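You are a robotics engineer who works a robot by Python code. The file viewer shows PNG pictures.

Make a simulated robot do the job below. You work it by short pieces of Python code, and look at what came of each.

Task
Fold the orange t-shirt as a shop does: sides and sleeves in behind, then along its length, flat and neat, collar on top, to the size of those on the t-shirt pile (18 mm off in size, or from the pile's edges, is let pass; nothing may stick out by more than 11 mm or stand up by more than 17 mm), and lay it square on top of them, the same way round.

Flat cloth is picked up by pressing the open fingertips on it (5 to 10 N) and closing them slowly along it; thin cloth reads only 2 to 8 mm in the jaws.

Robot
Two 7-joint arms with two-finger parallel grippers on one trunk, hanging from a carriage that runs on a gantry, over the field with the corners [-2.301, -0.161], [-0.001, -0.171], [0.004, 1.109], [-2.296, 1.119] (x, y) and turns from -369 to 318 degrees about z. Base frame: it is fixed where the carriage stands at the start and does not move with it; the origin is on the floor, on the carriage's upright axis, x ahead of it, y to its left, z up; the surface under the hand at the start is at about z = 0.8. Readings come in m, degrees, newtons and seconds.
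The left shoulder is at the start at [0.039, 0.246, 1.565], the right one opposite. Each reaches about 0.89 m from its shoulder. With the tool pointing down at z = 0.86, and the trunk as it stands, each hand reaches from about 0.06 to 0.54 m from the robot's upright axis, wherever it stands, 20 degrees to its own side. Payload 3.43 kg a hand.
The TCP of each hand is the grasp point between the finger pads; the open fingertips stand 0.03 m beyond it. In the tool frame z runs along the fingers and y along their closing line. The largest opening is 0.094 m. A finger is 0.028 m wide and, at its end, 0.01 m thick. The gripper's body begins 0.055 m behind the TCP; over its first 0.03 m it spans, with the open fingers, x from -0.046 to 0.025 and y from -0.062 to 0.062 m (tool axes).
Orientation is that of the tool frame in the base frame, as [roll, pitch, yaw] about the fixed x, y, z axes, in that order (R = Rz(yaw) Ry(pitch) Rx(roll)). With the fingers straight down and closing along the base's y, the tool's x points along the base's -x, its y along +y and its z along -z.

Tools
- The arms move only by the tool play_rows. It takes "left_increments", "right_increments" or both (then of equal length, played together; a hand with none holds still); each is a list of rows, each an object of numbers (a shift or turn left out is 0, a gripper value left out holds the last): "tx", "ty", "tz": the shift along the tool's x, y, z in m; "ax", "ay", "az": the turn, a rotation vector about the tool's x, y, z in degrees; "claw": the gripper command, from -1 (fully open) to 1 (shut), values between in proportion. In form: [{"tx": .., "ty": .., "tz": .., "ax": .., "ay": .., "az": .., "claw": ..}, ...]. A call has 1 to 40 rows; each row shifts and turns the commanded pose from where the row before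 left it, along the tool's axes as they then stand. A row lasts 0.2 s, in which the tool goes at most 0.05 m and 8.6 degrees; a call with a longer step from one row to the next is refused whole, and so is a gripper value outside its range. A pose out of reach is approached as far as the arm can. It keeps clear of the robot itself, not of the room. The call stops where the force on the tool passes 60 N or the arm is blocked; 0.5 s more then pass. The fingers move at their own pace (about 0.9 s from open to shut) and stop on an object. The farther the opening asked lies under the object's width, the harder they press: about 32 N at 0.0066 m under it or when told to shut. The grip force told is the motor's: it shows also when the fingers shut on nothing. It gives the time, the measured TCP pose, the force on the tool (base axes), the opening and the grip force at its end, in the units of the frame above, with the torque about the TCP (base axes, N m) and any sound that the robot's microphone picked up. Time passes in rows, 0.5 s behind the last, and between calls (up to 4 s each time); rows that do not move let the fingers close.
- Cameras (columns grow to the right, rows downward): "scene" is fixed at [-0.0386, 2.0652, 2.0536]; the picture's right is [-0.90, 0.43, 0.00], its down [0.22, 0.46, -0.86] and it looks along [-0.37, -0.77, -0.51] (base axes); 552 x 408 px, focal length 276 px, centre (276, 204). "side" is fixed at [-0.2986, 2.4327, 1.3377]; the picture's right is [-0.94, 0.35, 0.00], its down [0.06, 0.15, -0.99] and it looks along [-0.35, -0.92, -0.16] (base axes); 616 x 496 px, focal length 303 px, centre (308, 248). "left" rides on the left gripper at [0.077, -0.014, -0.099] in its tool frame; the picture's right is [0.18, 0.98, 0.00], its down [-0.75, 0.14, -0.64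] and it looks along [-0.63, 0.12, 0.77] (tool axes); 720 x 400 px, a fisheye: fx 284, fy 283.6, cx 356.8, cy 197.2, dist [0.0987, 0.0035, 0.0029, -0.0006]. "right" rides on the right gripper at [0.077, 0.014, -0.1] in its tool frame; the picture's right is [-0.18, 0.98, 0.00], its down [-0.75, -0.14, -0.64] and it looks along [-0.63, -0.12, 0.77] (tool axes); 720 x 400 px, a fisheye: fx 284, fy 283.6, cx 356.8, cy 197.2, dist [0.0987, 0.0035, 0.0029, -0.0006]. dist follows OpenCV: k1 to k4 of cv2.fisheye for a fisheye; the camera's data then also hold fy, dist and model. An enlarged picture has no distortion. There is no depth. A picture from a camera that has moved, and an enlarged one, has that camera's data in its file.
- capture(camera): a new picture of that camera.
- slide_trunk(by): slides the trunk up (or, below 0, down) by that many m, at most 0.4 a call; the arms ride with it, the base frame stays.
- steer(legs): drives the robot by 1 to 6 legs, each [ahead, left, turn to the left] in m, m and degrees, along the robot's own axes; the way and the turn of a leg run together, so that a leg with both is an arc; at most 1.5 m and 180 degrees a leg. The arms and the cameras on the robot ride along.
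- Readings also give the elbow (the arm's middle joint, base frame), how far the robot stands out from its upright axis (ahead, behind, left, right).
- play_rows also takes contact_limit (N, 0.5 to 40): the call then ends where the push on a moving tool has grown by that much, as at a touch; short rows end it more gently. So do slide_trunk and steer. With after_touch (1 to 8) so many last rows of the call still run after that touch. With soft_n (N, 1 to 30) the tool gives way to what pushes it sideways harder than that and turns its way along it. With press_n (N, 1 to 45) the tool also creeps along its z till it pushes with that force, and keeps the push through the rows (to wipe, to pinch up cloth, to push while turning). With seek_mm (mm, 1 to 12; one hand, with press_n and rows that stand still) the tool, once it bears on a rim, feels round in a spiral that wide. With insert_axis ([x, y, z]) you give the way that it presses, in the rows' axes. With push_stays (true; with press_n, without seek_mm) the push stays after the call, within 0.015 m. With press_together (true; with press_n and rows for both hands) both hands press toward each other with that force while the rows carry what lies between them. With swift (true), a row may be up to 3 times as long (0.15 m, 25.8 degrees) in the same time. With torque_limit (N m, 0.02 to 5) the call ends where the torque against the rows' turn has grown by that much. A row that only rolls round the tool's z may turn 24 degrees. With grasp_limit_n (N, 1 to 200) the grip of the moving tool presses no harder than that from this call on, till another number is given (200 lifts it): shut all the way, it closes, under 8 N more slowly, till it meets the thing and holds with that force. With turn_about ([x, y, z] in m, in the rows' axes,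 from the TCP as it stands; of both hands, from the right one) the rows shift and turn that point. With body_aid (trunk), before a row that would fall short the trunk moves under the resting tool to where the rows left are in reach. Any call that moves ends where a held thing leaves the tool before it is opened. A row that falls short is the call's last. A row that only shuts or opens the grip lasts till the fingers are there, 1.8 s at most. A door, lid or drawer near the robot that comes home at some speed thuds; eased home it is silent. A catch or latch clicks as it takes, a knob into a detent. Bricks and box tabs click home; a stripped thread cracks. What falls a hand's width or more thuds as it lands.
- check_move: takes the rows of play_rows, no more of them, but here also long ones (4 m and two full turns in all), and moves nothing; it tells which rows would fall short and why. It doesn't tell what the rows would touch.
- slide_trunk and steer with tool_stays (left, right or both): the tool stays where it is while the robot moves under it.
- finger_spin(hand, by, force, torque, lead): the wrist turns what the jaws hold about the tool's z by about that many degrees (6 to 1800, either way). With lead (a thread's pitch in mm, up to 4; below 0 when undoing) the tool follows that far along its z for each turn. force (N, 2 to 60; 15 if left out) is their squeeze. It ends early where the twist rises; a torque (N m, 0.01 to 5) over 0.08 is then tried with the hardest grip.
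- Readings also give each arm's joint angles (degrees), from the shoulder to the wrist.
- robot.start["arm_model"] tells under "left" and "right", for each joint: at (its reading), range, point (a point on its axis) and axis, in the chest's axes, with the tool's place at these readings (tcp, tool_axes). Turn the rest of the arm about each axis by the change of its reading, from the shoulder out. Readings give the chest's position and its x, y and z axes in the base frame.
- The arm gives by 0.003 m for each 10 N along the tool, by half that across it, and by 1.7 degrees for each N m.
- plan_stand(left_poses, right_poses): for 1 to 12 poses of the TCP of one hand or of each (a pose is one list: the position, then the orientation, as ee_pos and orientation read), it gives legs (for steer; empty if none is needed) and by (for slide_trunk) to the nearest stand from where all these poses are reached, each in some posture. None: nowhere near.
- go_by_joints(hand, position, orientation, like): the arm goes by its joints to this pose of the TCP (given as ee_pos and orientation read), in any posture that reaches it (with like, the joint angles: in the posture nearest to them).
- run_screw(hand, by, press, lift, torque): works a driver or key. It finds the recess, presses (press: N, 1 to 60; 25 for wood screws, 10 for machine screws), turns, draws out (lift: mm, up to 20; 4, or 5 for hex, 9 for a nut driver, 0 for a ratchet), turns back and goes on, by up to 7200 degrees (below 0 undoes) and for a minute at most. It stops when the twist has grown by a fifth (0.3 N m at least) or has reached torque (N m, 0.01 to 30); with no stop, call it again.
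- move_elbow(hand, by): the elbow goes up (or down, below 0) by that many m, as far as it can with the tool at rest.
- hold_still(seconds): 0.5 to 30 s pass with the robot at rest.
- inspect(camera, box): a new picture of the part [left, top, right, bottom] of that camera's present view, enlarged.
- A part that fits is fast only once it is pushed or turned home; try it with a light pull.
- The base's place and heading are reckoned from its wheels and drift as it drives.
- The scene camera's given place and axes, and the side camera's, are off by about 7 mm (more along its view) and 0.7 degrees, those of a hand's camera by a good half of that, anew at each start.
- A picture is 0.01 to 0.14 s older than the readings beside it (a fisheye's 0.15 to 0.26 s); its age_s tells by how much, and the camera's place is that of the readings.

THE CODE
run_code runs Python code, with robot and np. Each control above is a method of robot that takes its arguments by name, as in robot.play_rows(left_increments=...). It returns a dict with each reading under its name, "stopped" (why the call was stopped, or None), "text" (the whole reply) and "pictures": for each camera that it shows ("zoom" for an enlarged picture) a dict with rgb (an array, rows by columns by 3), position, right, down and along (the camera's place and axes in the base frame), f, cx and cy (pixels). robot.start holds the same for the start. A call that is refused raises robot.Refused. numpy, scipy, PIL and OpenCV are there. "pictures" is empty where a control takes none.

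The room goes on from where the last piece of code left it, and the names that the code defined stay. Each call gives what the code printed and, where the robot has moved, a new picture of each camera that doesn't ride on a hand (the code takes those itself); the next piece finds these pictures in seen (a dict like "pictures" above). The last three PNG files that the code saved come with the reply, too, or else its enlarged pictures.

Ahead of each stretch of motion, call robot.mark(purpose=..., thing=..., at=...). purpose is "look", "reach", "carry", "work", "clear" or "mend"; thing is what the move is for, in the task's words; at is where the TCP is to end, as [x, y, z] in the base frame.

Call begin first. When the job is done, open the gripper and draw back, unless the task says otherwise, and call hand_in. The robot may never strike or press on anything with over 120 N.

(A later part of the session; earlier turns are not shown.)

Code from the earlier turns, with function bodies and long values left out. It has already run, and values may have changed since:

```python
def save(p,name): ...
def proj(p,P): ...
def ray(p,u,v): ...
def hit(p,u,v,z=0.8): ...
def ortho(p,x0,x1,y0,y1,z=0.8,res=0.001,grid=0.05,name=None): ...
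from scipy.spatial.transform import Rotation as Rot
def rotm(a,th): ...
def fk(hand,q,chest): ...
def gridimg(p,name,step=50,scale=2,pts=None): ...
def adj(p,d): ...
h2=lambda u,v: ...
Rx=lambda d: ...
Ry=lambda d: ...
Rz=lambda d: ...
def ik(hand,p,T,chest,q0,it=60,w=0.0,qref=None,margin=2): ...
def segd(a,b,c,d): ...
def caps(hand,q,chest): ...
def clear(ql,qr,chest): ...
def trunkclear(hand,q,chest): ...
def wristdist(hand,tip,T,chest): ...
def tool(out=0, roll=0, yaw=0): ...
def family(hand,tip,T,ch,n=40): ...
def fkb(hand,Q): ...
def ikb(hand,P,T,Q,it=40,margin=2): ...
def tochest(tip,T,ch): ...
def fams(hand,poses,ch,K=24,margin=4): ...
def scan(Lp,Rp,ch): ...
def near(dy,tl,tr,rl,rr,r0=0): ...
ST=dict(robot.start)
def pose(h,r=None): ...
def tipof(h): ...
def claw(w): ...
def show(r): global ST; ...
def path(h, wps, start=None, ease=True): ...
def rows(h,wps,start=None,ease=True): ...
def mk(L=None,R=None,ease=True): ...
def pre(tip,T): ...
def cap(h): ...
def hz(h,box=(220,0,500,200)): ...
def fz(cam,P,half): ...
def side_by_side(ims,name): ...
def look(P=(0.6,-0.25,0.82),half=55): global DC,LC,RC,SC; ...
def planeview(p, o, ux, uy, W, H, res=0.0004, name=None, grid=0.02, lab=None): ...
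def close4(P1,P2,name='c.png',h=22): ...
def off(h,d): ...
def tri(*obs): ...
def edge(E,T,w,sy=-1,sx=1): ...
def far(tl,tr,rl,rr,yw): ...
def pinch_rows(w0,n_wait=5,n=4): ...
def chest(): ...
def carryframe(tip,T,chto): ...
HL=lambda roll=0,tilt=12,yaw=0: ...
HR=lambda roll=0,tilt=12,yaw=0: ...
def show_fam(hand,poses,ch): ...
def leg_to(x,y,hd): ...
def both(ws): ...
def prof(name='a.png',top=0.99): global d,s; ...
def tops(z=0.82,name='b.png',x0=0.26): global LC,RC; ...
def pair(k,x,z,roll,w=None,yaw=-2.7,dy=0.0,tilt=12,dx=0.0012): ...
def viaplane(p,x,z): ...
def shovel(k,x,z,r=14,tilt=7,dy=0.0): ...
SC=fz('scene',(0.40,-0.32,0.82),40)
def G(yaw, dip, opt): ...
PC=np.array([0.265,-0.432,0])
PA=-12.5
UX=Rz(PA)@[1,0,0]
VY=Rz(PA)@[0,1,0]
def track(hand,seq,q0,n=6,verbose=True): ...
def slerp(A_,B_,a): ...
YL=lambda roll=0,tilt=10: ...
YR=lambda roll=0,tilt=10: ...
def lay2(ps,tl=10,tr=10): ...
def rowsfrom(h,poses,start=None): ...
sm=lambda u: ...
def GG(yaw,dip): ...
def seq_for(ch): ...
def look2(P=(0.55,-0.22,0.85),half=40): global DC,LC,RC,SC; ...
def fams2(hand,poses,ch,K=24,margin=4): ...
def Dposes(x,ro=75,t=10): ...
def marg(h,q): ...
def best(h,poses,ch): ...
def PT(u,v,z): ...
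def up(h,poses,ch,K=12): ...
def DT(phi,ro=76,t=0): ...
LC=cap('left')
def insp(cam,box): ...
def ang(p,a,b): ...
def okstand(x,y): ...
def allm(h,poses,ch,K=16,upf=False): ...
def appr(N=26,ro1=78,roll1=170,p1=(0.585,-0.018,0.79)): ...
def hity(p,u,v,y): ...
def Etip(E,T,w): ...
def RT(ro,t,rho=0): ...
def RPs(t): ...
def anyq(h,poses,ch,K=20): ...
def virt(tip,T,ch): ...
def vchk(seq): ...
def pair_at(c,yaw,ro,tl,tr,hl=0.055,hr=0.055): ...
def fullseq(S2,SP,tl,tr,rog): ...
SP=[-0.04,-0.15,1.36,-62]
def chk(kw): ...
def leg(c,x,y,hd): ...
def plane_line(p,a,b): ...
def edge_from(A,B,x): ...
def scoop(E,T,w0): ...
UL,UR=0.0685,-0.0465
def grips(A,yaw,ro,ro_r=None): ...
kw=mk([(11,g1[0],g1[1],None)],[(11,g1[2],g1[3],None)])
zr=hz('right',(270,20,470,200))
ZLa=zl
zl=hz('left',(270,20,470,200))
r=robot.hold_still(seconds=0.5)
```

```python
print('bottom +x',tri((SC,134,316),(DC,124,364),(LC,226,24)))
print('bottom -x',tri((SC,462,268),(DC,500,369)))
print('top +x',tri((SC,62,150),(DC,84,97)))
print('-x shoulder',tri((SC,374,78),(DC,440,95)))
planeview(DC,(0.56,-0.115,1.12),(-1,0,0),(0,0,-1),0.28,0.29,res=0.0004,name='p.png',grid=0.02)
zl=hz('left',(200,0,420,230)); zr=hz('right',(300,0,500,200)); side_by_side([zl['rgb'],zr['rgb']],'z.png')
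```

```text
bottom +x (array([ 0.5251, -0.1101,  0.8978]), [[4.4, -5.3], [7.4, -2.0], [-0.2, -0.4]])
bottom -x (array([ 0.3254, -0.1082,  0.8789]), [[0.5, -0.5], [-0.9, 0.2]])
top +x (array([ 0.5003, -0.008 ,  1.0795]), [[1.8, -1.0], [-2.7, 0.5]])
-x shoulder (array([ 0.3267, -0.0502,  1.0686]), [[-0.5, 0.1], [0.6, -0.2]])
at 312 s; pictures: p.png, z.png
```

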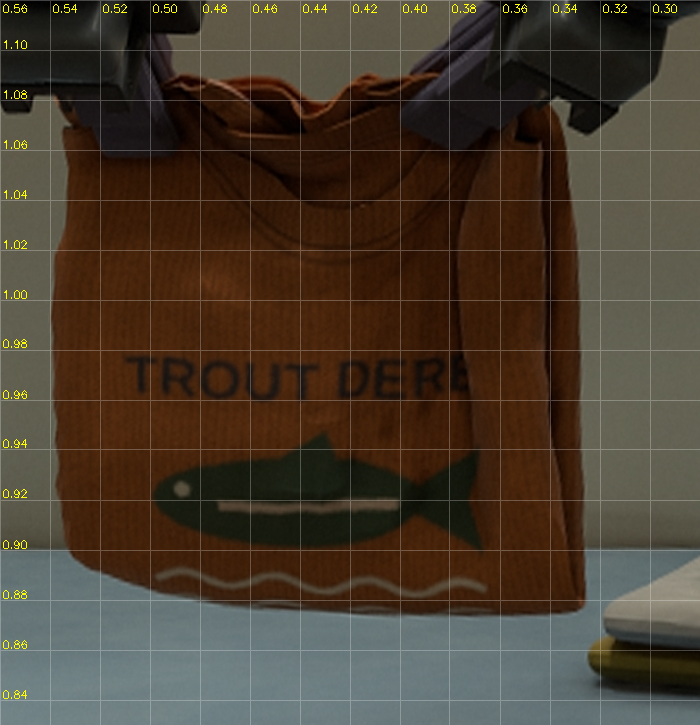

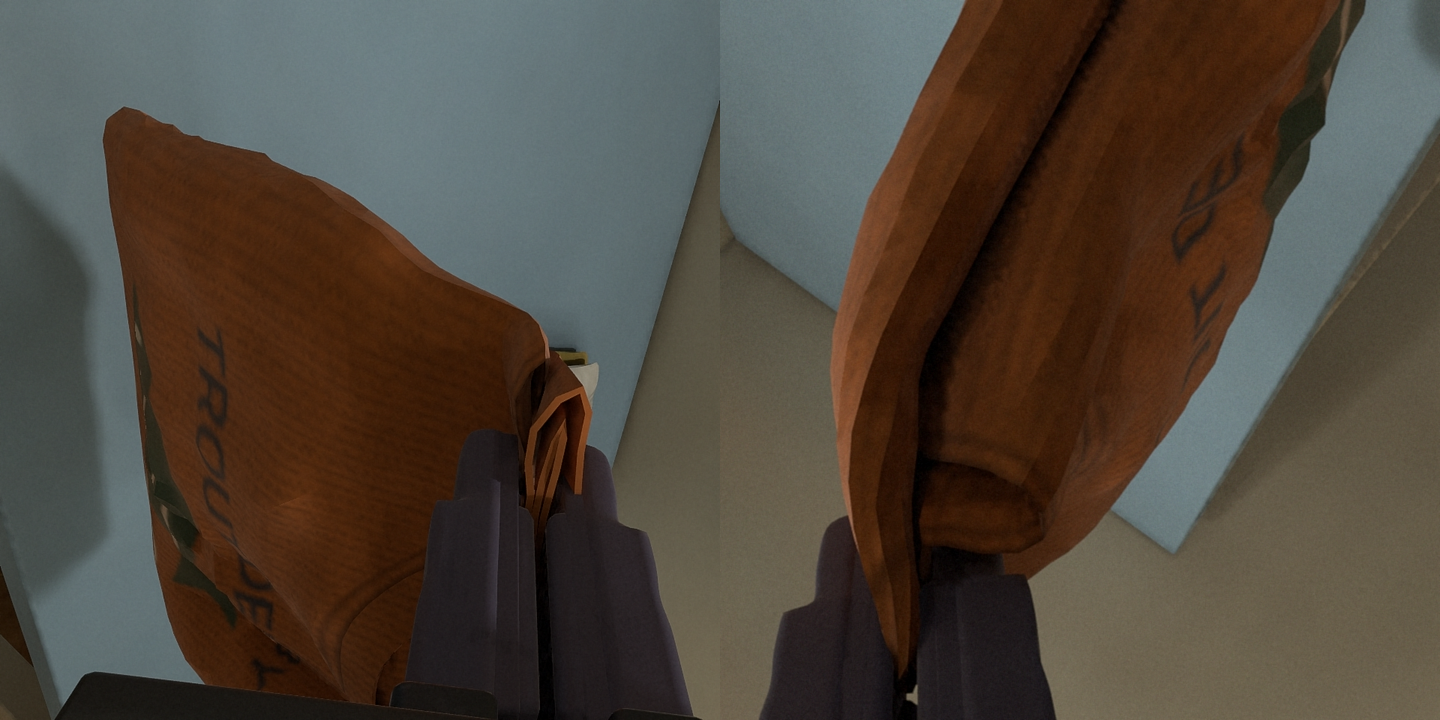

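```python
A1,T1=carryframe(PT(0,0.115,1.068),Rz(PA),SP); yaw1=np.degrees(np.arctan2(T1[1,0],T1[0,0])); print(A1,yaw1)
A0=tipof('left')-[UL,0,0]; N=22; Ls=[];Rs=[]
for k in range(1,N+1):
    s=sm(k/N); g=grips(A0*(1-s)+A1*s,yaw1*s,52+(8-52)*s,46+(8-46)*s); Ls.append((g[0],g[1],None)); Rs.append((g[2],g[3],None))
kw={'left_increments':rowsfrom('left',Ls),'right_increments':rowsfrom('right',Rs)}
ok=chk(kw)
seq=[(l[0],l[1],r_[0],r_[1],chest()) for l,r_ in list(zip(Ls,Rs))[3::3]]
for v,z,ro in ((0.115,1.068,8),(0.10,1.02,2),(0.05,0.96,-10),(-0.03,0.89,-20),(-0.085,0.85,-26),(-0.11,0.92,-22)): seq.append(grips(PT(0,v,z),PA,ro)+(SP,))
print(vchk(seq))
w,qr=track('right',[(s[2],s[3],s[4]) for s in seq[:7]],ST['right_joint angles'],verbose=False); print(w,qr.round())
for s in seq[7:]:
    pp,TT,_,_=fk('right',qr,SP)
    w,qr=track('right',[(s[2],s[3],SP)],qr)
```

```text
[0.1419167  0.16097102 1.068     ] 26.399999999999988
left_increments 22 max step 0.0261 3.49
right_increments 22 max step 0.0228 3.15
every row is in reach
every row is in reach
0.0002517984604806896 [ 32.   5. -84. 128.  -3. -96.  42.]
   [ 0.24 -0.31  1.08] err 0.000 [ 32   5 -84 128  -3 -95  43] elbow [-0.15 -0.46  1.07]
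   [ 0.24 -0.32  1.03] err 0.000 [ 26  12 -81 126  -2 -83  41] elbow [-0.2  -0.45  1.06]
   [ 0.23 -0.37  0.97] err 0.000 [ -6   6 -43 121 -30 -66  30] elbow [-0.26 -0.3   1.02]
   [ 0.21 -0.45  0.9 ] err 0.000 [ -3   3 -21 105 -57 -48  41] elbow [-0.24 -0.31  1.02]
   [ 0.2  -0.51  0.86] err 0.000 [  4   7 -18  91 -61 -35  43] elbow [-0.24 -0.36  1.03]
   [ 0.19 -0.53  0.93] err 0.000 [ 10  12 -20 101 -68 -38  58] elbow [-0.25 -0.41  1.04]
at 312 s; pictures: scene, side
```

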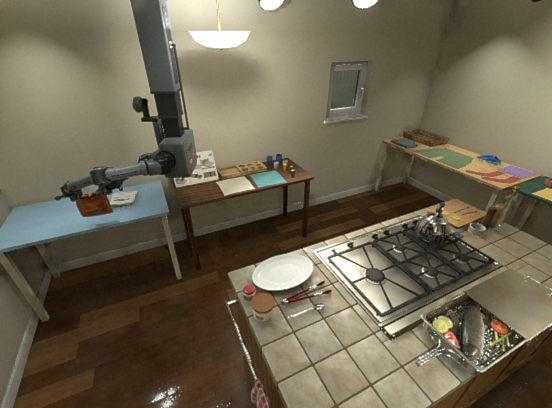

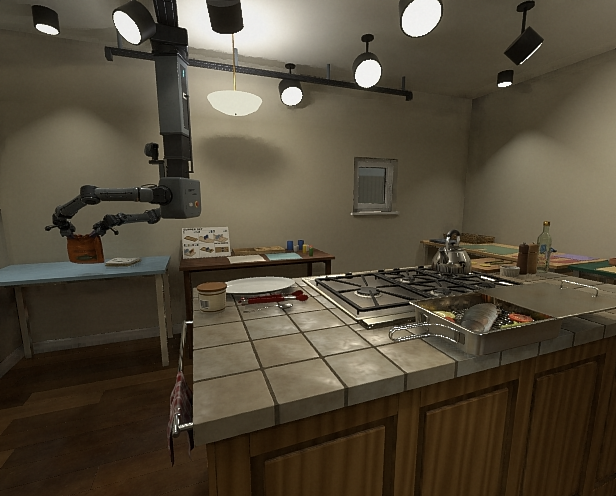

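```python
robot.mark(purpose='carry',thing='orange t-shirt',at=[0.357,-0.33,1.098])
r=robot.play_rows(**kw); show(r)
look2((0.14,0.16,0.97),30)
```

```text
t 317.3 stopped: None
left tip [0.2035 0.1918 1.0698] z [ 0.06 -0.12 -0.99] y [ 0.44 -0.89  0.14] F [0.7, 1.1, -1.6] w 0.0067 g 19.3 q [119, 64, -123, 139, -70, 0, 30] el [0.171, 0.506, 1.429]
right tip [0.1009 0.1421 1.08  ] z [ 0.67  0.22 -0.71] y [-0.44  0.89 -0.13] F [4.0, 1.3, 0.1] w 0.008 g 21.2 q [33, 5, -85, 128, 0, -95, 40] el [-0.105, -0.227, 1.076]
base [-0.2196, 0.0827, -23.1] [-0.2212, 0.0858, 1.3593]
["left joints allow a turn about the tool's z of: [200.0, -140.0]", "right joints allow a turn about the tool's z of: [160.0, -230.0]", 'stops so far: 1']
at 318 s; pictures: scene, side, s.png, h.png
```

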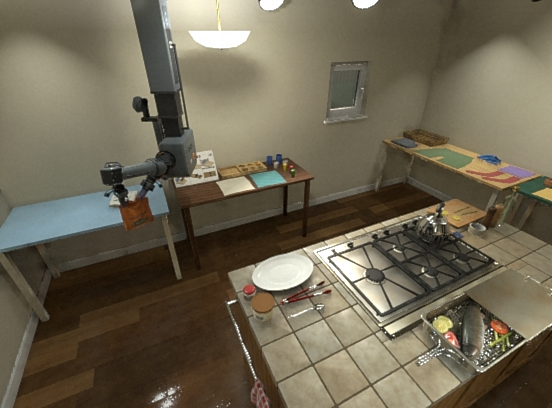

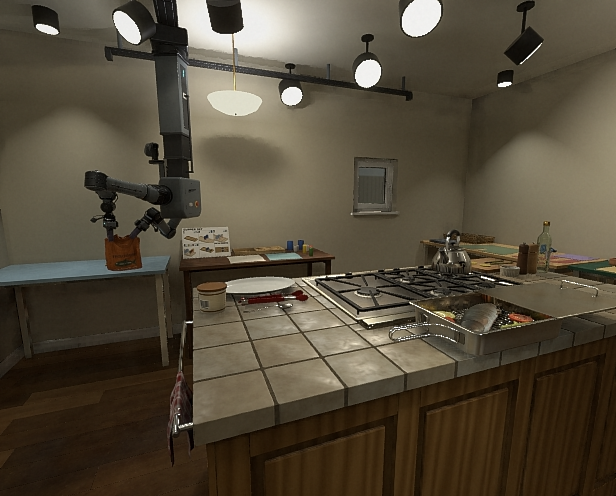

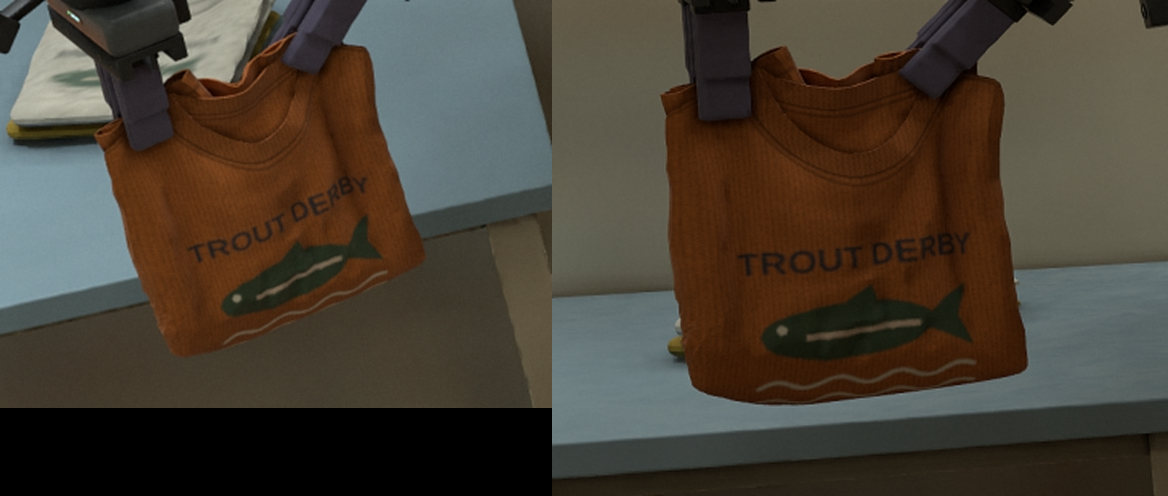

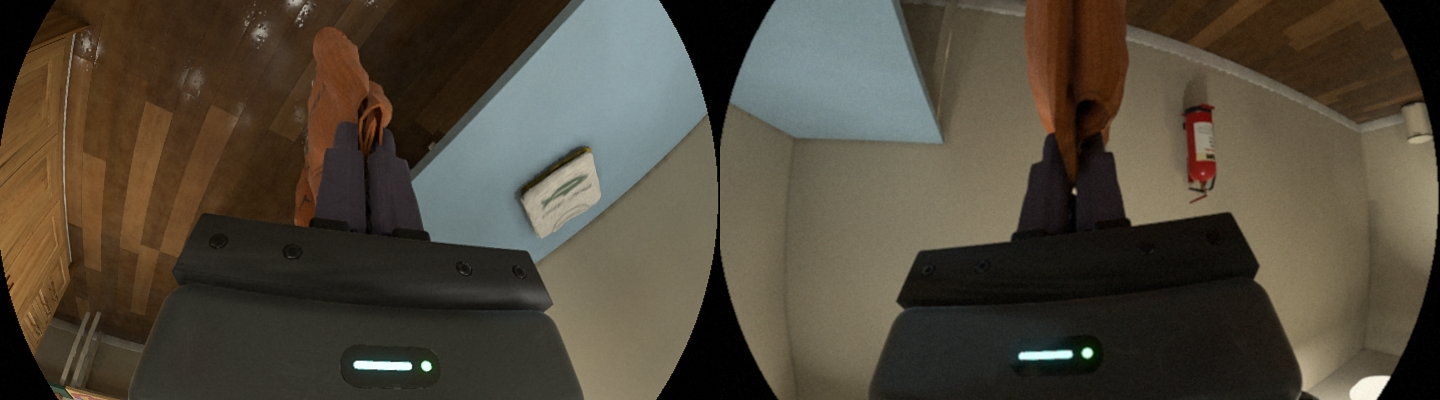

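```python
ex=Rz(yaw1)@np.array([1.,0,0]); nrm=Rz(yaw1)@np.array([0,1.,0]); A=tipof('left')-UL*ex
b=fz('side',A-[0,0,0.09],25); a=fz('scene',A-[0,0,0.09],25)
i1=planeview(b,A+0.14*ex+[0,0,0.06],-ex,(0,0,-1),0.28,0.30,res=0.0004,grid=0.02,lab=1)
i2=planeview(a,A+0.14*ex+[0,0,0.06],-ex,(0,0,-1),0.28,0.30,res=0.0004,grid=0.02,lab=1)
side_by_side([i1,i2],'p.png')
zl=hz('left',(250,0,450,230)); zr=hz('right',(260,0,460,200)); side_by_side([zl['rgb'],zr['rgb']],'z.png')
print(A, 'right tip',(tipof('right')-A)@ex,(tipof('right')-A)@nrm,(tipof('right')-A)[2])
```

```text
[0.14211769 0.16131989 1.06978476] right tip -0.045486359067807305 0.00116479876964348 0.010253872537851816
at 323 s; pictures: p.png, z.png
```

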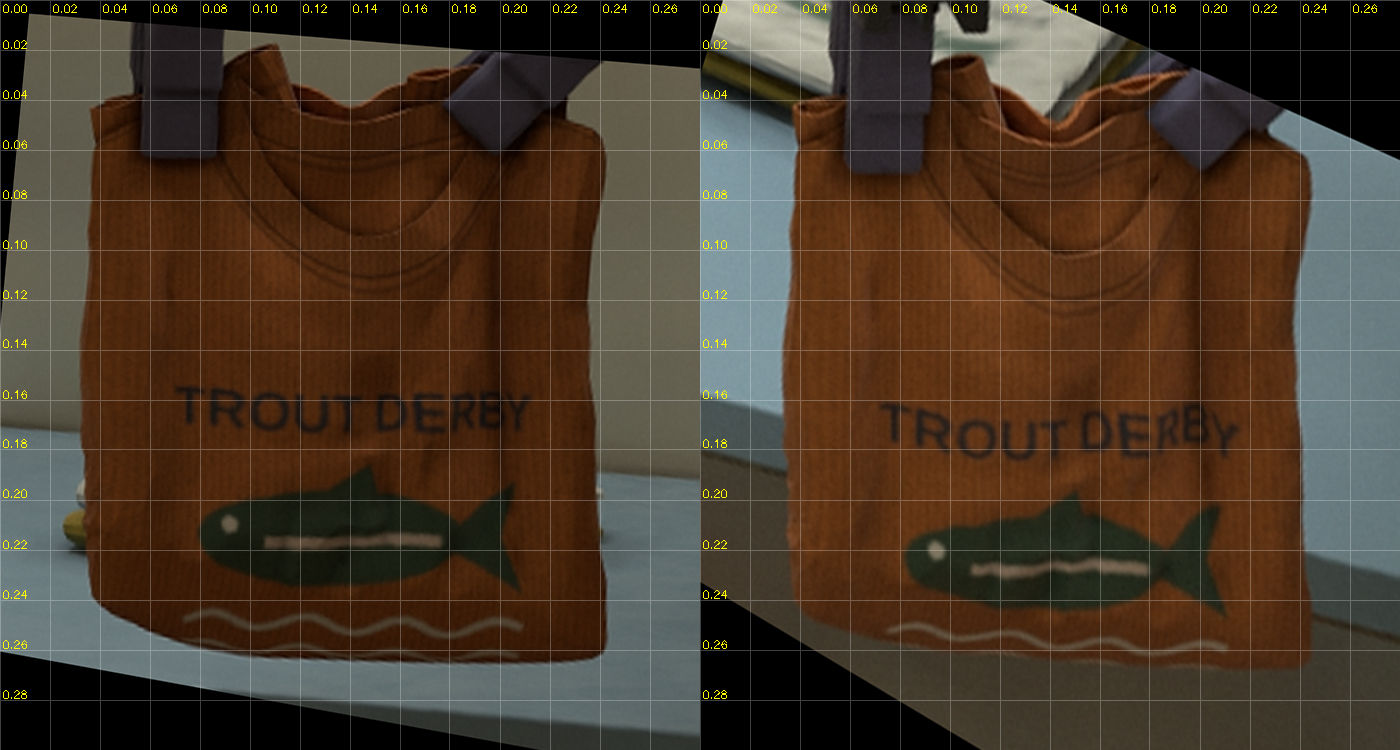

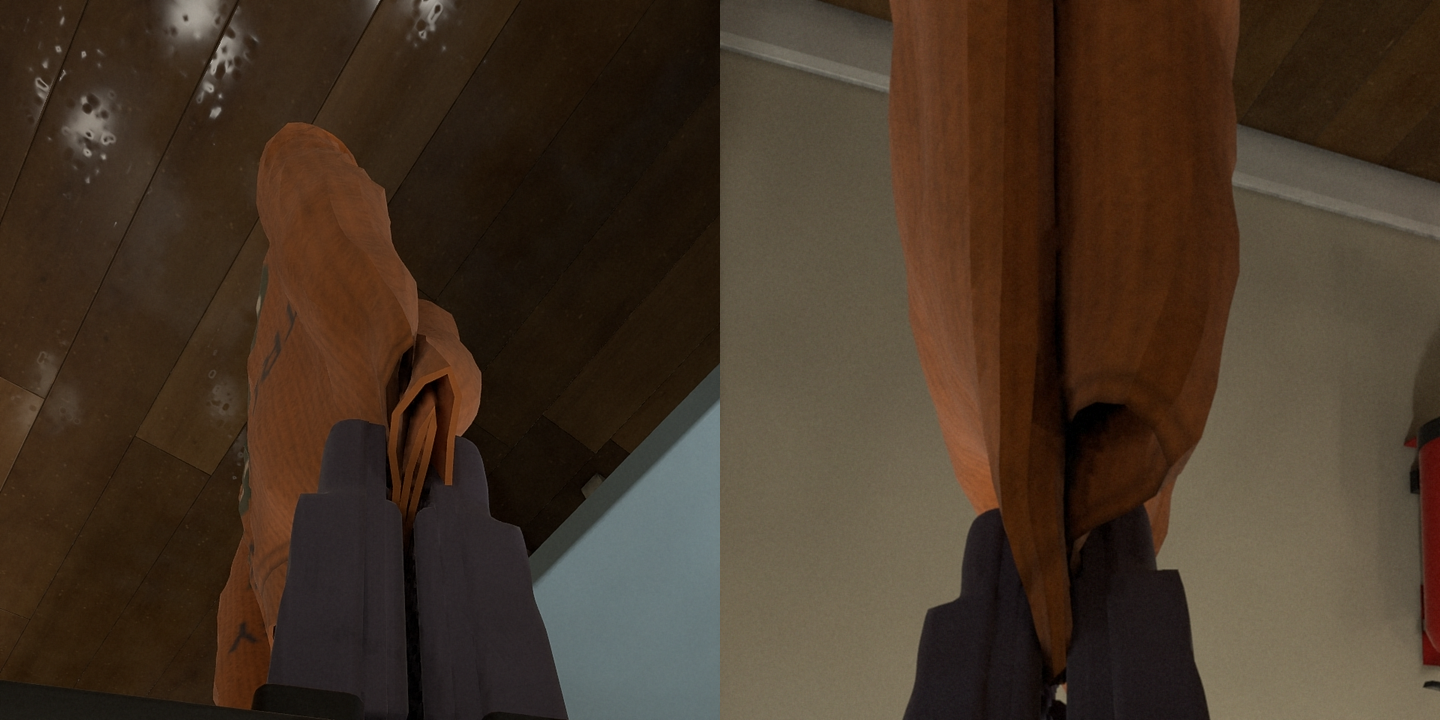

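```python
lg=leg_to(SP[0],SP[1],SP[3]); print(lg)
```

```text
[0.298646519022002, -0.05217373248679208, -38.9]
at 323 s; pictures: none, as the robot has not moved
```

```python
c=chest()
A0=np.array([0.142,0.161,1.070]); Ac=Rz(-c[3])@(A0-[c[0],c[1],0])
P=np.array([c[0],c[1],0.]); hd=c[3]; N=40; md=9; path=[]
for i in range(N):
    P=P+Rz(hd+lg[2]/N/2)@np.array([lg[0],lg[1],0])/N; hd+=lg[2]/N
    md=min(md,np.hypot(P[0]+0.04,P[1]-0.28)); path.append(P+Rz(hd)@Ac)
print('end',P,hd,'lamp min dist',md); print(np.round(path[::5]+[path[-1]],3)); print(PT(0,0.115,1.068))
SC=fz('scene',(0.2,-0.2,0.9),70); DC=fz('side',(0.2,-0.2,0.9),72)
side_by_side([SC['rgb'],DC['rgb']],'s.png')
```

```text
end [-0.03999782 -0.15000283  0.        ] -61.9999999999999 lamp min dist 0.2630734658293772
[[ 0.15   0.151  1.07 ]
 [ 0.185  0.097  1.07 ]
 [ 0.215  0.041  1.07 ]
 [ 0.24  -0.018  1.07 ]
 [ 0.261 -0.079  1.07 ]
 [ 0.276 -0.141  1.07 ]
 [ 0.286 -0.204  1.07 ]
 [ 0.29  -0.268  1.07 ]
 [ 0.29  -0.32   1.07 ]]
[ 0.28989056 -0.31972596  1.068     ]
at 326 s; pictures: s.png
```

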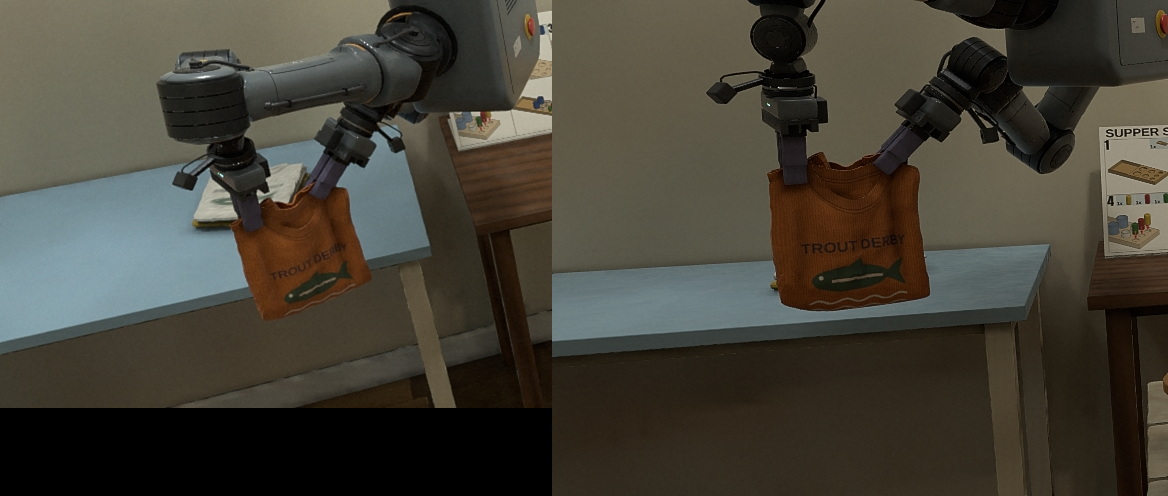

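```python
robot.mark(purpose='carry',thing='orange t-shirt, to the t-shirt pile',at=[0.357,-0.335,1.10])
r=robot.steer(legs=[lg]); show(r)
r=robot.hold_still(seconds=0.5); show(r)
look2((0.28,-0.38,0.93),45)
```

```text
t 328.6 stopped: None
left tip [ 0.3511 -0.3214  1.0692] z [-0.03 -0.13 -0.99] y [-0.21 -0.97  0.14] F [-0.4, 0.2, -1.0] w 0.0067 g 18.7 q [119, 64, -123, 138, -70, 0, 30] el [0.521, -0.056, 1.428]
right tip [ 0.2389 -0.2961  1.0798] z [ 0.66 -0.24 -0.71] y [ 0.21  0.97 -0.13] F [2.8, -3.8, 0.2] w 0.008 g 21.5 q [33, 5, -84, 128, 0, -95, 40] el [-0.152, -0.456, 1.076]
base [-0.0471, -0.1386, -61.3] [-0.0473, -0.1392, 1.3593]
['stops so far: 1']
t 329.2 stopped: None
left tip [ 0.3512 -0.3216  1.0691] z [-0.03 -0.13 -0.99] y [-0.21 -0.97  0.14] F [-0.5, 0.6, -0.7] w 0.0067 g 19.4 q [119, 64, -123, 138, -70, 0, 30] el [0.521, -0.056, 1.428]
right tip [ 0.239  -0.2962  1.0797] z [ 0.66 -0.24 -0.71] y [ 0.21  0.97 -0.13] F [2.9, -3.9, 0.0] w 0.008 g 21.3 q [33, 5, -84, 128, 0, -95, 40] el [-0.152, -0.456, 1.076]
base [-0.0469, -0.1389, -61.3] [-0.0471, -0.1393, 1.3593]
['stops so far: 1']
at 330 s; pictures: scene, side, s.png, h.png
```

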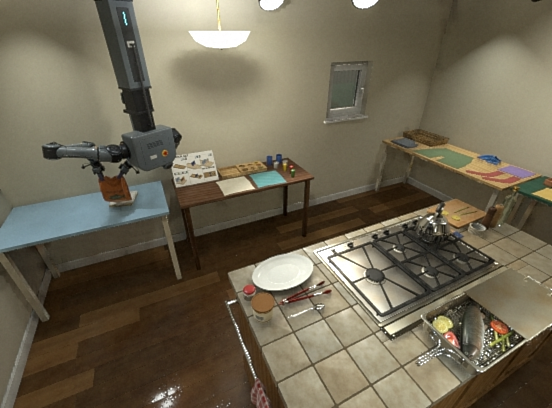

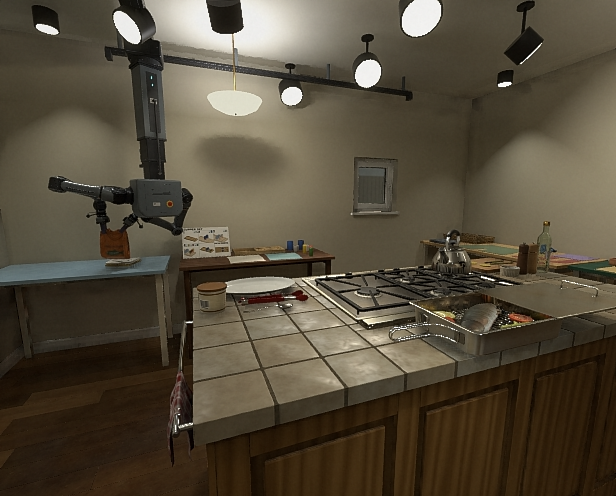

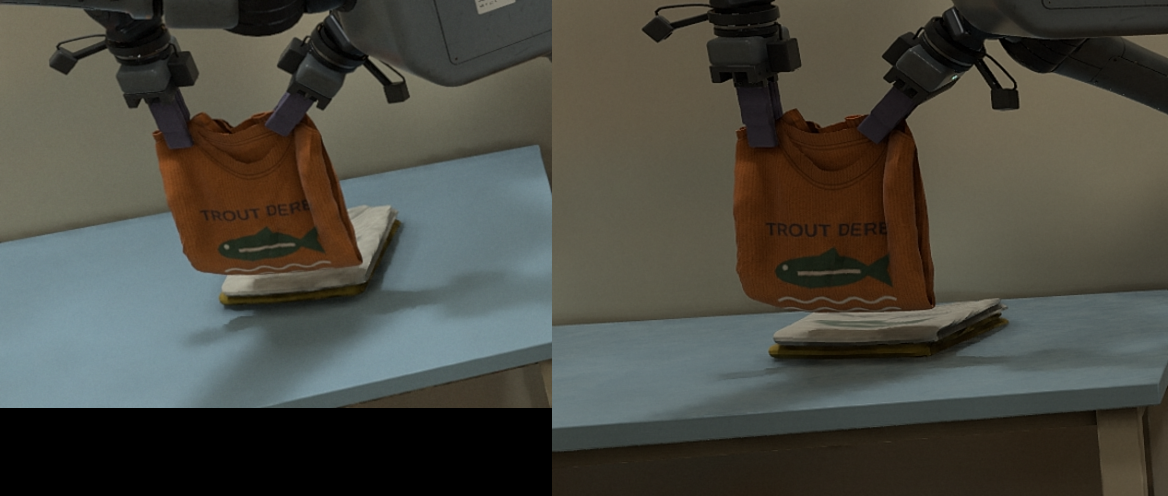

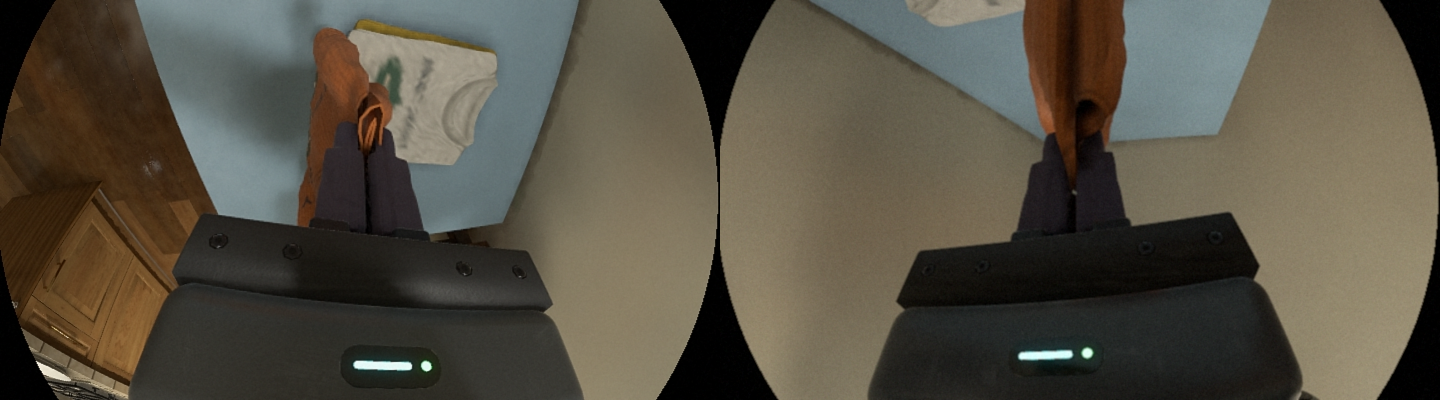

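```python
SC=fz('scene',(0.28,-0.32,0.96),26); DC=fz('side',(0.28,-0.32,0.96),26)
side_by_side([SC['rgb'],DC['rgb']],'s.png')
LZ=hz('left',(250,0,530,240)); RZ=hz('right',(220,0,500,220))
side_by_side([LZ['rgb'],RZ['rgb']],'h.png')
print(LZ['rgb'].shape,RZ['rgb'].shape)
```

```text
(720, 720, 3) (720, 720, 3)
at 330 s; pictures: s.png, h.png
```

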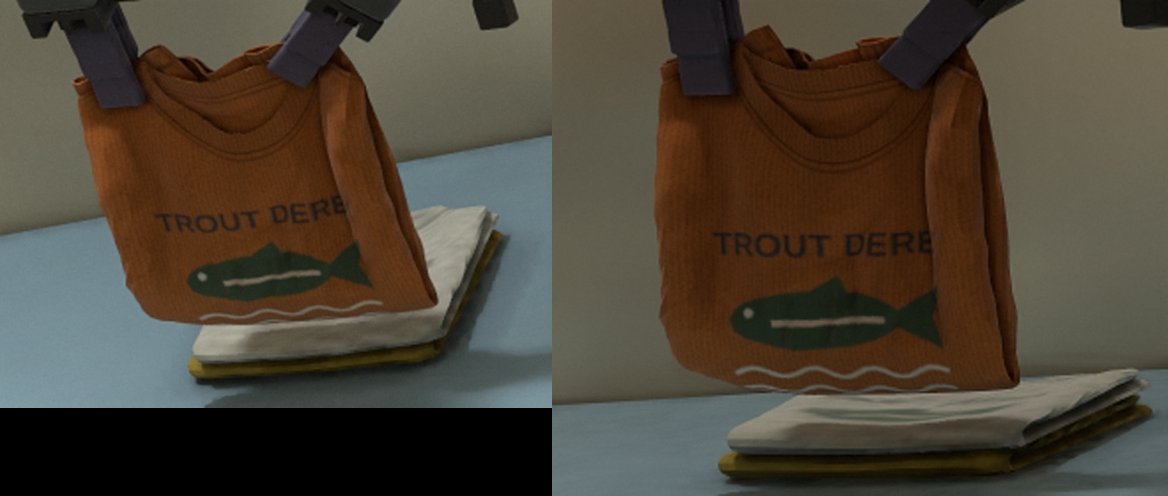

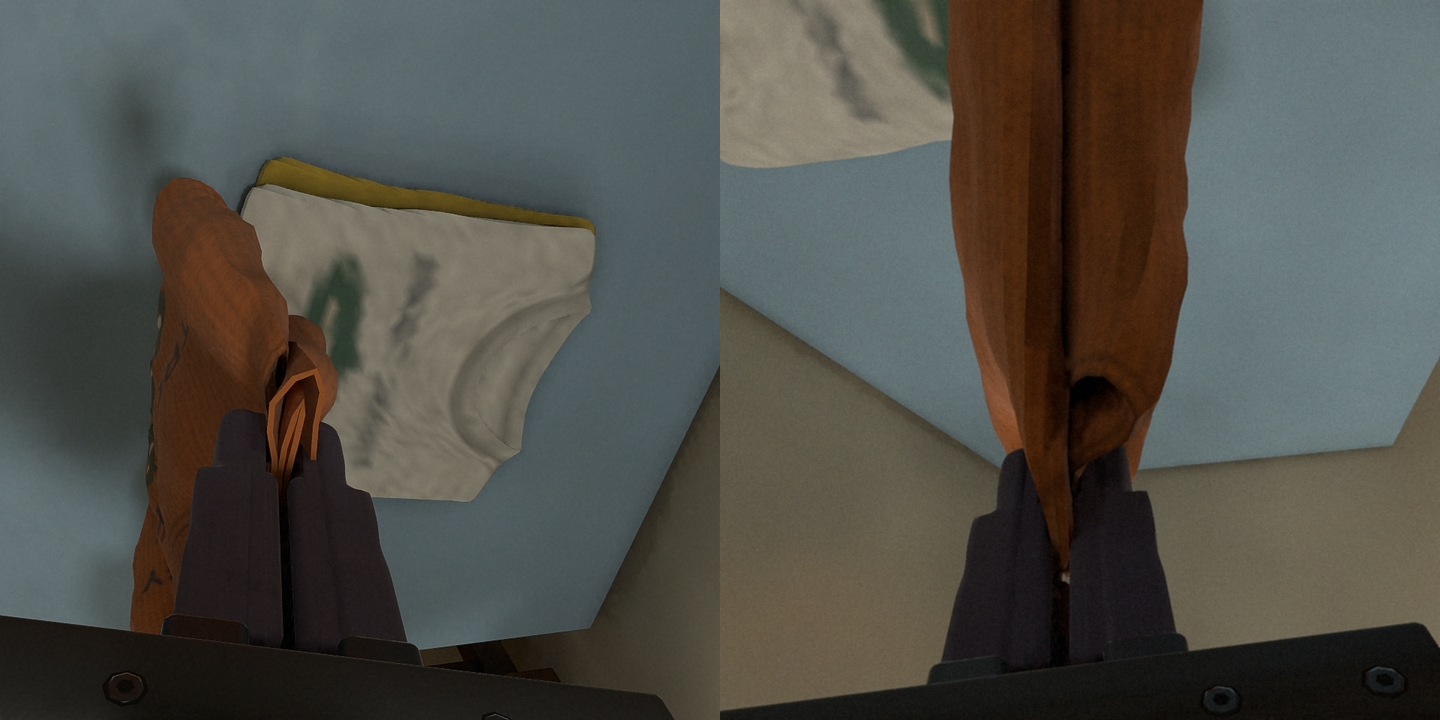

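```python
def uv(P):
    d=np.array(P[:2])-PC[:2]; return np.round([d@UX[:2],d@VY[:2]],4)
for nm,(a,b),z in [('white +x near corner',(255,187),0.828),('white +x edge mid',(420,211),0.828),('white +x far corner',(594,231),0.826),('neck +x',(591,309),0.826),('neck -x',(521,451),0.826),('far -x corner',(472,501),0.826),('-x edge',(375,497),0.828),('near edge',(243,215),0.828),('must +x near',(268,159),0.81),('must +x far',(592,220),0.808),('must +x mid',(420,190),0.808)]:
    P=hit(LZ,a,b,z); print(nm,np.round(P,4),uv(P))
for nm,(a,b),z in [('R -x edge far',(30,167),0.826),('R -x edge',(225,140),0.828),('R -x edge',(130,153),0.828)]:
    P=hit(RZ,a,b,z); print(nm,np.round(P,4),uv(P))
for nm,(a,b) in [('table corner wall',(592,628))]:
    print(nm,hit(LZ,a,b,0.8))
print('R table corners',hit(RZ,1393-720,445,0.8))
```

```text
white +x near corner [ 0.3755 -0.351   0.828 ] [0.0904 0.103 ]
white +x edge mid [ 0.3595 -0.4433  0.828 ] [0.0947 0.0094]
white +x far corner [ 0.3429 -0.5532  0.826 ] [ 0.1023 -0.1015]
neck +x [ 0.2972 -0.5676  0.826 ] [ 0.0608 -0.1254]
neck -x [ 0.1948 -0.5478  0.826 ] [-0.0435 -0.1283]
far -x corner [ 0.1524 -0.5182  0.826 ] [-0.0913 -0.1085]
-x edge [ 0.1675 -0.4364  0.828 ] [-0.0942 -0.0254]
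near edge [ 0.363 -0.344  0.828] [0.0766 0.1071]
must +x near [ 0.3852 -0.3607  0.81  ] [0.1019 0.0956]
must +x far [ 0.3447 -0.5616  0.808 ] [ 0.1059 -0.1093]
must +x mid [ 0.3661 -0.4491  0.808 ] [0.1024 0.0052]
R -x edge far [ 0.3572 -0.5483  0.826 ] [ 0.1151 -0.0936]
R -x edge [ 0.3781 -0.4241  0.828 ] [0.1087 0.0322]
R -x edge [ 0.3672 -0.4818  0.828 ] [ 0.1106 -0.0265]
table corner wall [-0.05779175 -0.70980715  0.8       ]
R table corners [ 1.14738173 -0.0824855   0.8       ]
at 330 s; pictures: none, as the robot has not moved
```

```python
SP2=fz('scene',(0.27,-0.40,0.83),22); DP2=fz('side',(0.27,-0.40,0.83),24)
def pv(p,z=0.832,name=None,res=0.0005):
    # picture right = -u ; down = +v (as seen from the room)
    return planeview(p,PT(0.16,-0.18,z),-np.array(UX),np.array(VY),0.32,0.36,res=res,name=name,grid=0.02,lab=True)
a=pv(LZ); b=pv(SP2)
side_by_side([a,b],'p.png')
side_by_side([SP2['rgb'],DP2['rgb']],'s.png')
```

```text
at 330 s; pictures: p.png, s.png
```

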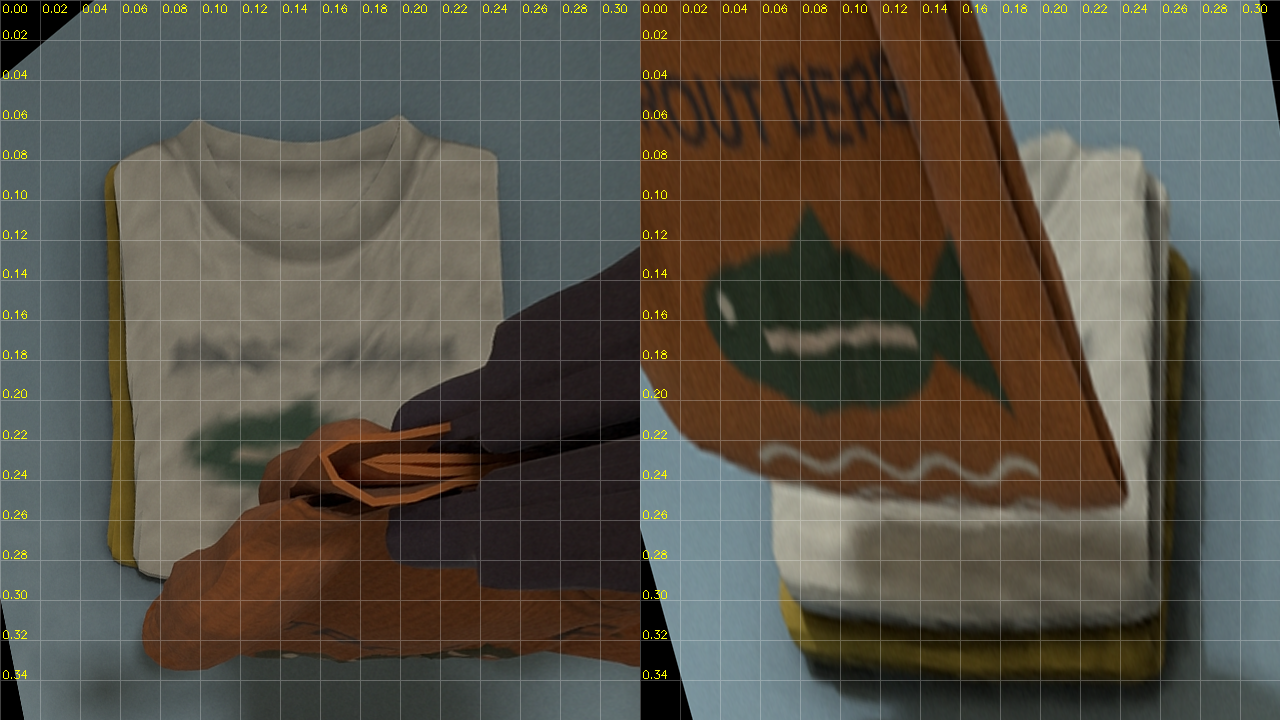

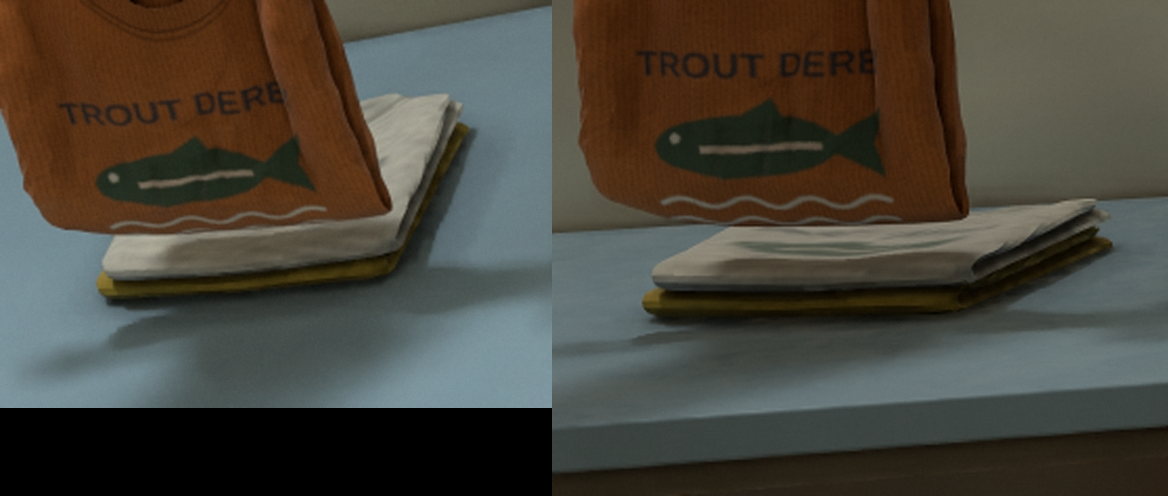

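```python
from scipy.interpolate import PchipInterpolator, CubicHermiteSpline
def path(h,wps,start=None,ease=True):
    p,T=start or pose(h); tip0=p+0.03*T[:,2]
    ks=[0]+[w[0] for w in wps]; X=[np.r_[tip0,0,0,0]]
    for w in wps: X.append(np.r_[np.array(w[1],float),Rot.from_matrix(T.T@w[2]).as_rotvec()])
    X=np.array(X); ks=np.array(ks,float)
    if len(ks)>2: D=PchipInterpolator(ks,X).derivative()(ks)
    else: D=np.array([(X[1]-X[0])/(ks[1]-ks[0])]*2)
    if ease: D[0]*=0.3; D[-1]*=0.3
    f=CubicHermiteSpline(ks,X,D); out=[]
    for k in range(1,int(ks[-1])+1):
        x=f(k); Tn=T@Rot.from_rotvec(x[3:]).as_matrix(); w=[w_[3] for w_ in wps if w_[0]>=k][0]
        out.append((x[:3]-0.03*Tn[:,2],Tn,w))
    return (p,T),out
def Anow():
    T=pose('left')[1]; ex=tipof('left')-tipof('right'); 
    yaw=np.degrees(np.arctan2(-T[1,0],-T[0,0])) if (T[:,0]@np.array(UX))<0 else np.degrees(np.arctan2(T[1,0],T[0,0]))
    A=tipof('left')-UL*(Rz(yaw)@[1,0,0]); return A,yaw
A,yw=Anow(); print(A,yw,uv(A))
g=grips(A,yw,8); print(g[2]-tipof('right'), np.degrees(Rot.from_matrix(g[1].T@pose('left')[1]).as_rotvec()), np.degrees(Rot.from_matrix(g[3].T@pose('right')[1]).as_rotvec()))
for nm,(a,b),z in [('front at fish',(148,450),0.92),('front at text',(135,560),0.96),('+x bottom corner',(185,178),0.89),('+x bottom corner front',(153,205),0.89),('+x bottom back',(232,210),0.90)]:
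    P=hit(LZ,a,b,z); print(nm,np.round(P,4),uv(P))
for nm,s,d in [('fish eye',(202,277),(749-552,313)),('fish fin',(274,243),(841-552,277)),('-x bottom',(436,306),(1017-552,386)),('wave -x end',(381,302),(949-552,372)),('left finger corner',(104,107),(684-552,95))]:
    res=tri((SC,*s),(DC,*d)); print(nm,res)
```

```text
[ 0.28425435 -0.30697438  1.06907761] -12.3 [-0.0083  0.1262]
[ 0.00011738  0.00047597 -0.00075834] [ 0.19999995 -0.099051   -0.01374446] [-0.37955801 -0.09914185  0.20674304]
front at fish [ 0.2782 -0.2805  0.92  ] [-0.0199  0.1508]
front at text [ 0.2395 -0.2683  0.96  ] [-0.0603  0.1543]
+x bottom corner [ 0.3901 -0.3135  0.89  ] [0.0965 0.1428]
+x bottom corner front [ 0.3809 -0.2984  0.89  ] [0.0842 0.1555]
+x bottom back [ 0.379  -0.3322  0.9   ] [0.0897 0.1221]
fish eye (array([ 0.3426, -0.2944,  0.9226]), [[0.4, -0.4], [-0.7, 0.1]])
fish fin (array([ 0.2862, -0.2825,  0.9452]), [[0.6, -0.5], [-1.1, 0.2]])
-x bottom (array([ 0.191 , -0.2802,  0.8657]), [[1.2, -0.8], [-2.0, 0.5]])
wave -x end (array([ 0.2287, -0.2808,  0.8781]), [[-0.1, -0.1], [0.0, -0.1]])
left finger corner (array([ 0.3693, -0.3135,  1.0661]), [[-0.9, 0.3], [1.2, -0.4]])
at 330 s; pictures: none, as the robot has not moved
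```

```python
YW=-11.0
LAY=[(-0.002,0.098,1.036,3),(-0.001,0.060,1.004,-3),(0.0,0.013,0.962,-11),(0.002,-0.049,0.90,-22),(0.003,-0.085,0.852,-26)]
GS=[grips(PT(u,v,z),YW,ro) for u,v,z,ro in LAY]
ks=[5,9,13,18,23]
kw=mk([(k,g[0],g[1],None) for k,g in zip(ks,GS)],[(k,g[2],g[3],None) for k,g in zip(ks,GS)])
print(chk(kw))
ch=chest(); ql=np.array(ST['left_joint angles']); qr=np.array(ST['right_joint angles'])
def wallclr(h,q):
    return min(min(a[1],b[1])-r for a,b,r in caps(h,q,ch))+0.71
GS2=GS+[grips(PT(0.003,-0.105,0.90),YW,-24)]
for g in GS2:
    e1,ql=track('left',[(g[0],g[1],ch)],ql,verbose=False); e2,qr=track('right',[(g[2],g[3],ch)],qr,verbose=False)
    print(round(e1,4),round(e2,4),ql.round(),qr.round(),'wall',round(wallclr('left',ql),3),round(wallclr('right',qr),3),'elR',fk('right',qr,ch)[2][3].round(3),'wrR',fk('right',qr,ch)[2][5].round(3),'arms',round(clear(ql,qr,ch),3))
```

```text
left_increments 23 max step 0.0198 2.52
right_increments 23 max step 0.0198 2.52
left hand would fall short: row 22, 23 (row 22: joint 3 at its end (1 is at the shoulder); short by 0.008 m and 1.0 degrees; another posture of the arm reaches the last pose; with body_aid the robot looks for a place from which the rows are in reach)
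False
0.0003 0.0 [ 112.   54. -122.  130.  -68.   -1.   33.] [ 21.  10. -75. 127.   1. -84.  29.] wall 0.294 0.23 elR [-0.208 -0.422  1.047] wrR [ 0.09  -0.289  1.204] arms 0.072
0.0 0.0 [ 106.   41. -122.  118.  -68.    3.   33.] [ -3.   4. -50. 125. -10. -76.  12.] wall 0.246 0.279 elR [-0.244 -0.293  1.019] wrR [ 0.08  -0.344  1.172] arms 0.072
0.0 0.0 [ 100.   26. -124.   99.  -69.   10.   31.] [-16. -18. -17. 118. -52. -72.  15.] wall 0.183 0.221 elR [-0.174 -0.189  1.043] wrR [ 0.066 -0.413  1.127] arms 0.072
0.0001 0.0002 [  89.    2. -133.   62.  -73.   27.   19.] [  0.  -6.  -8. 100. -72. -51.  41.] wall 0.079 0.133 elR [-0.193 -0.3    1.023] wrR [ 0.049 -0.504  1.056] arms 0.072
0.0186 0.0001 [  76.  -14. -145.   28.  -76.   39.    5.] [  6.   2. -11.  87. -66. -38.  39.] wall 0.042 0.09 elR [-0.217 -0.353  1.026] wrR [ 0.04  -0.55   1.003] arms 0.069
0.0108 0.0002 [  83.  -14. -145.   34.  -76.   43.    8.] [ 11.   7. -16.  93. -70. -37.  52.] wall 0.029 0.067 elR [-0.231 -0.39   1.034] wrR [ 0.036 -0.564  1.054] arms 0.07
at 330 s; pictures: scene, side
```

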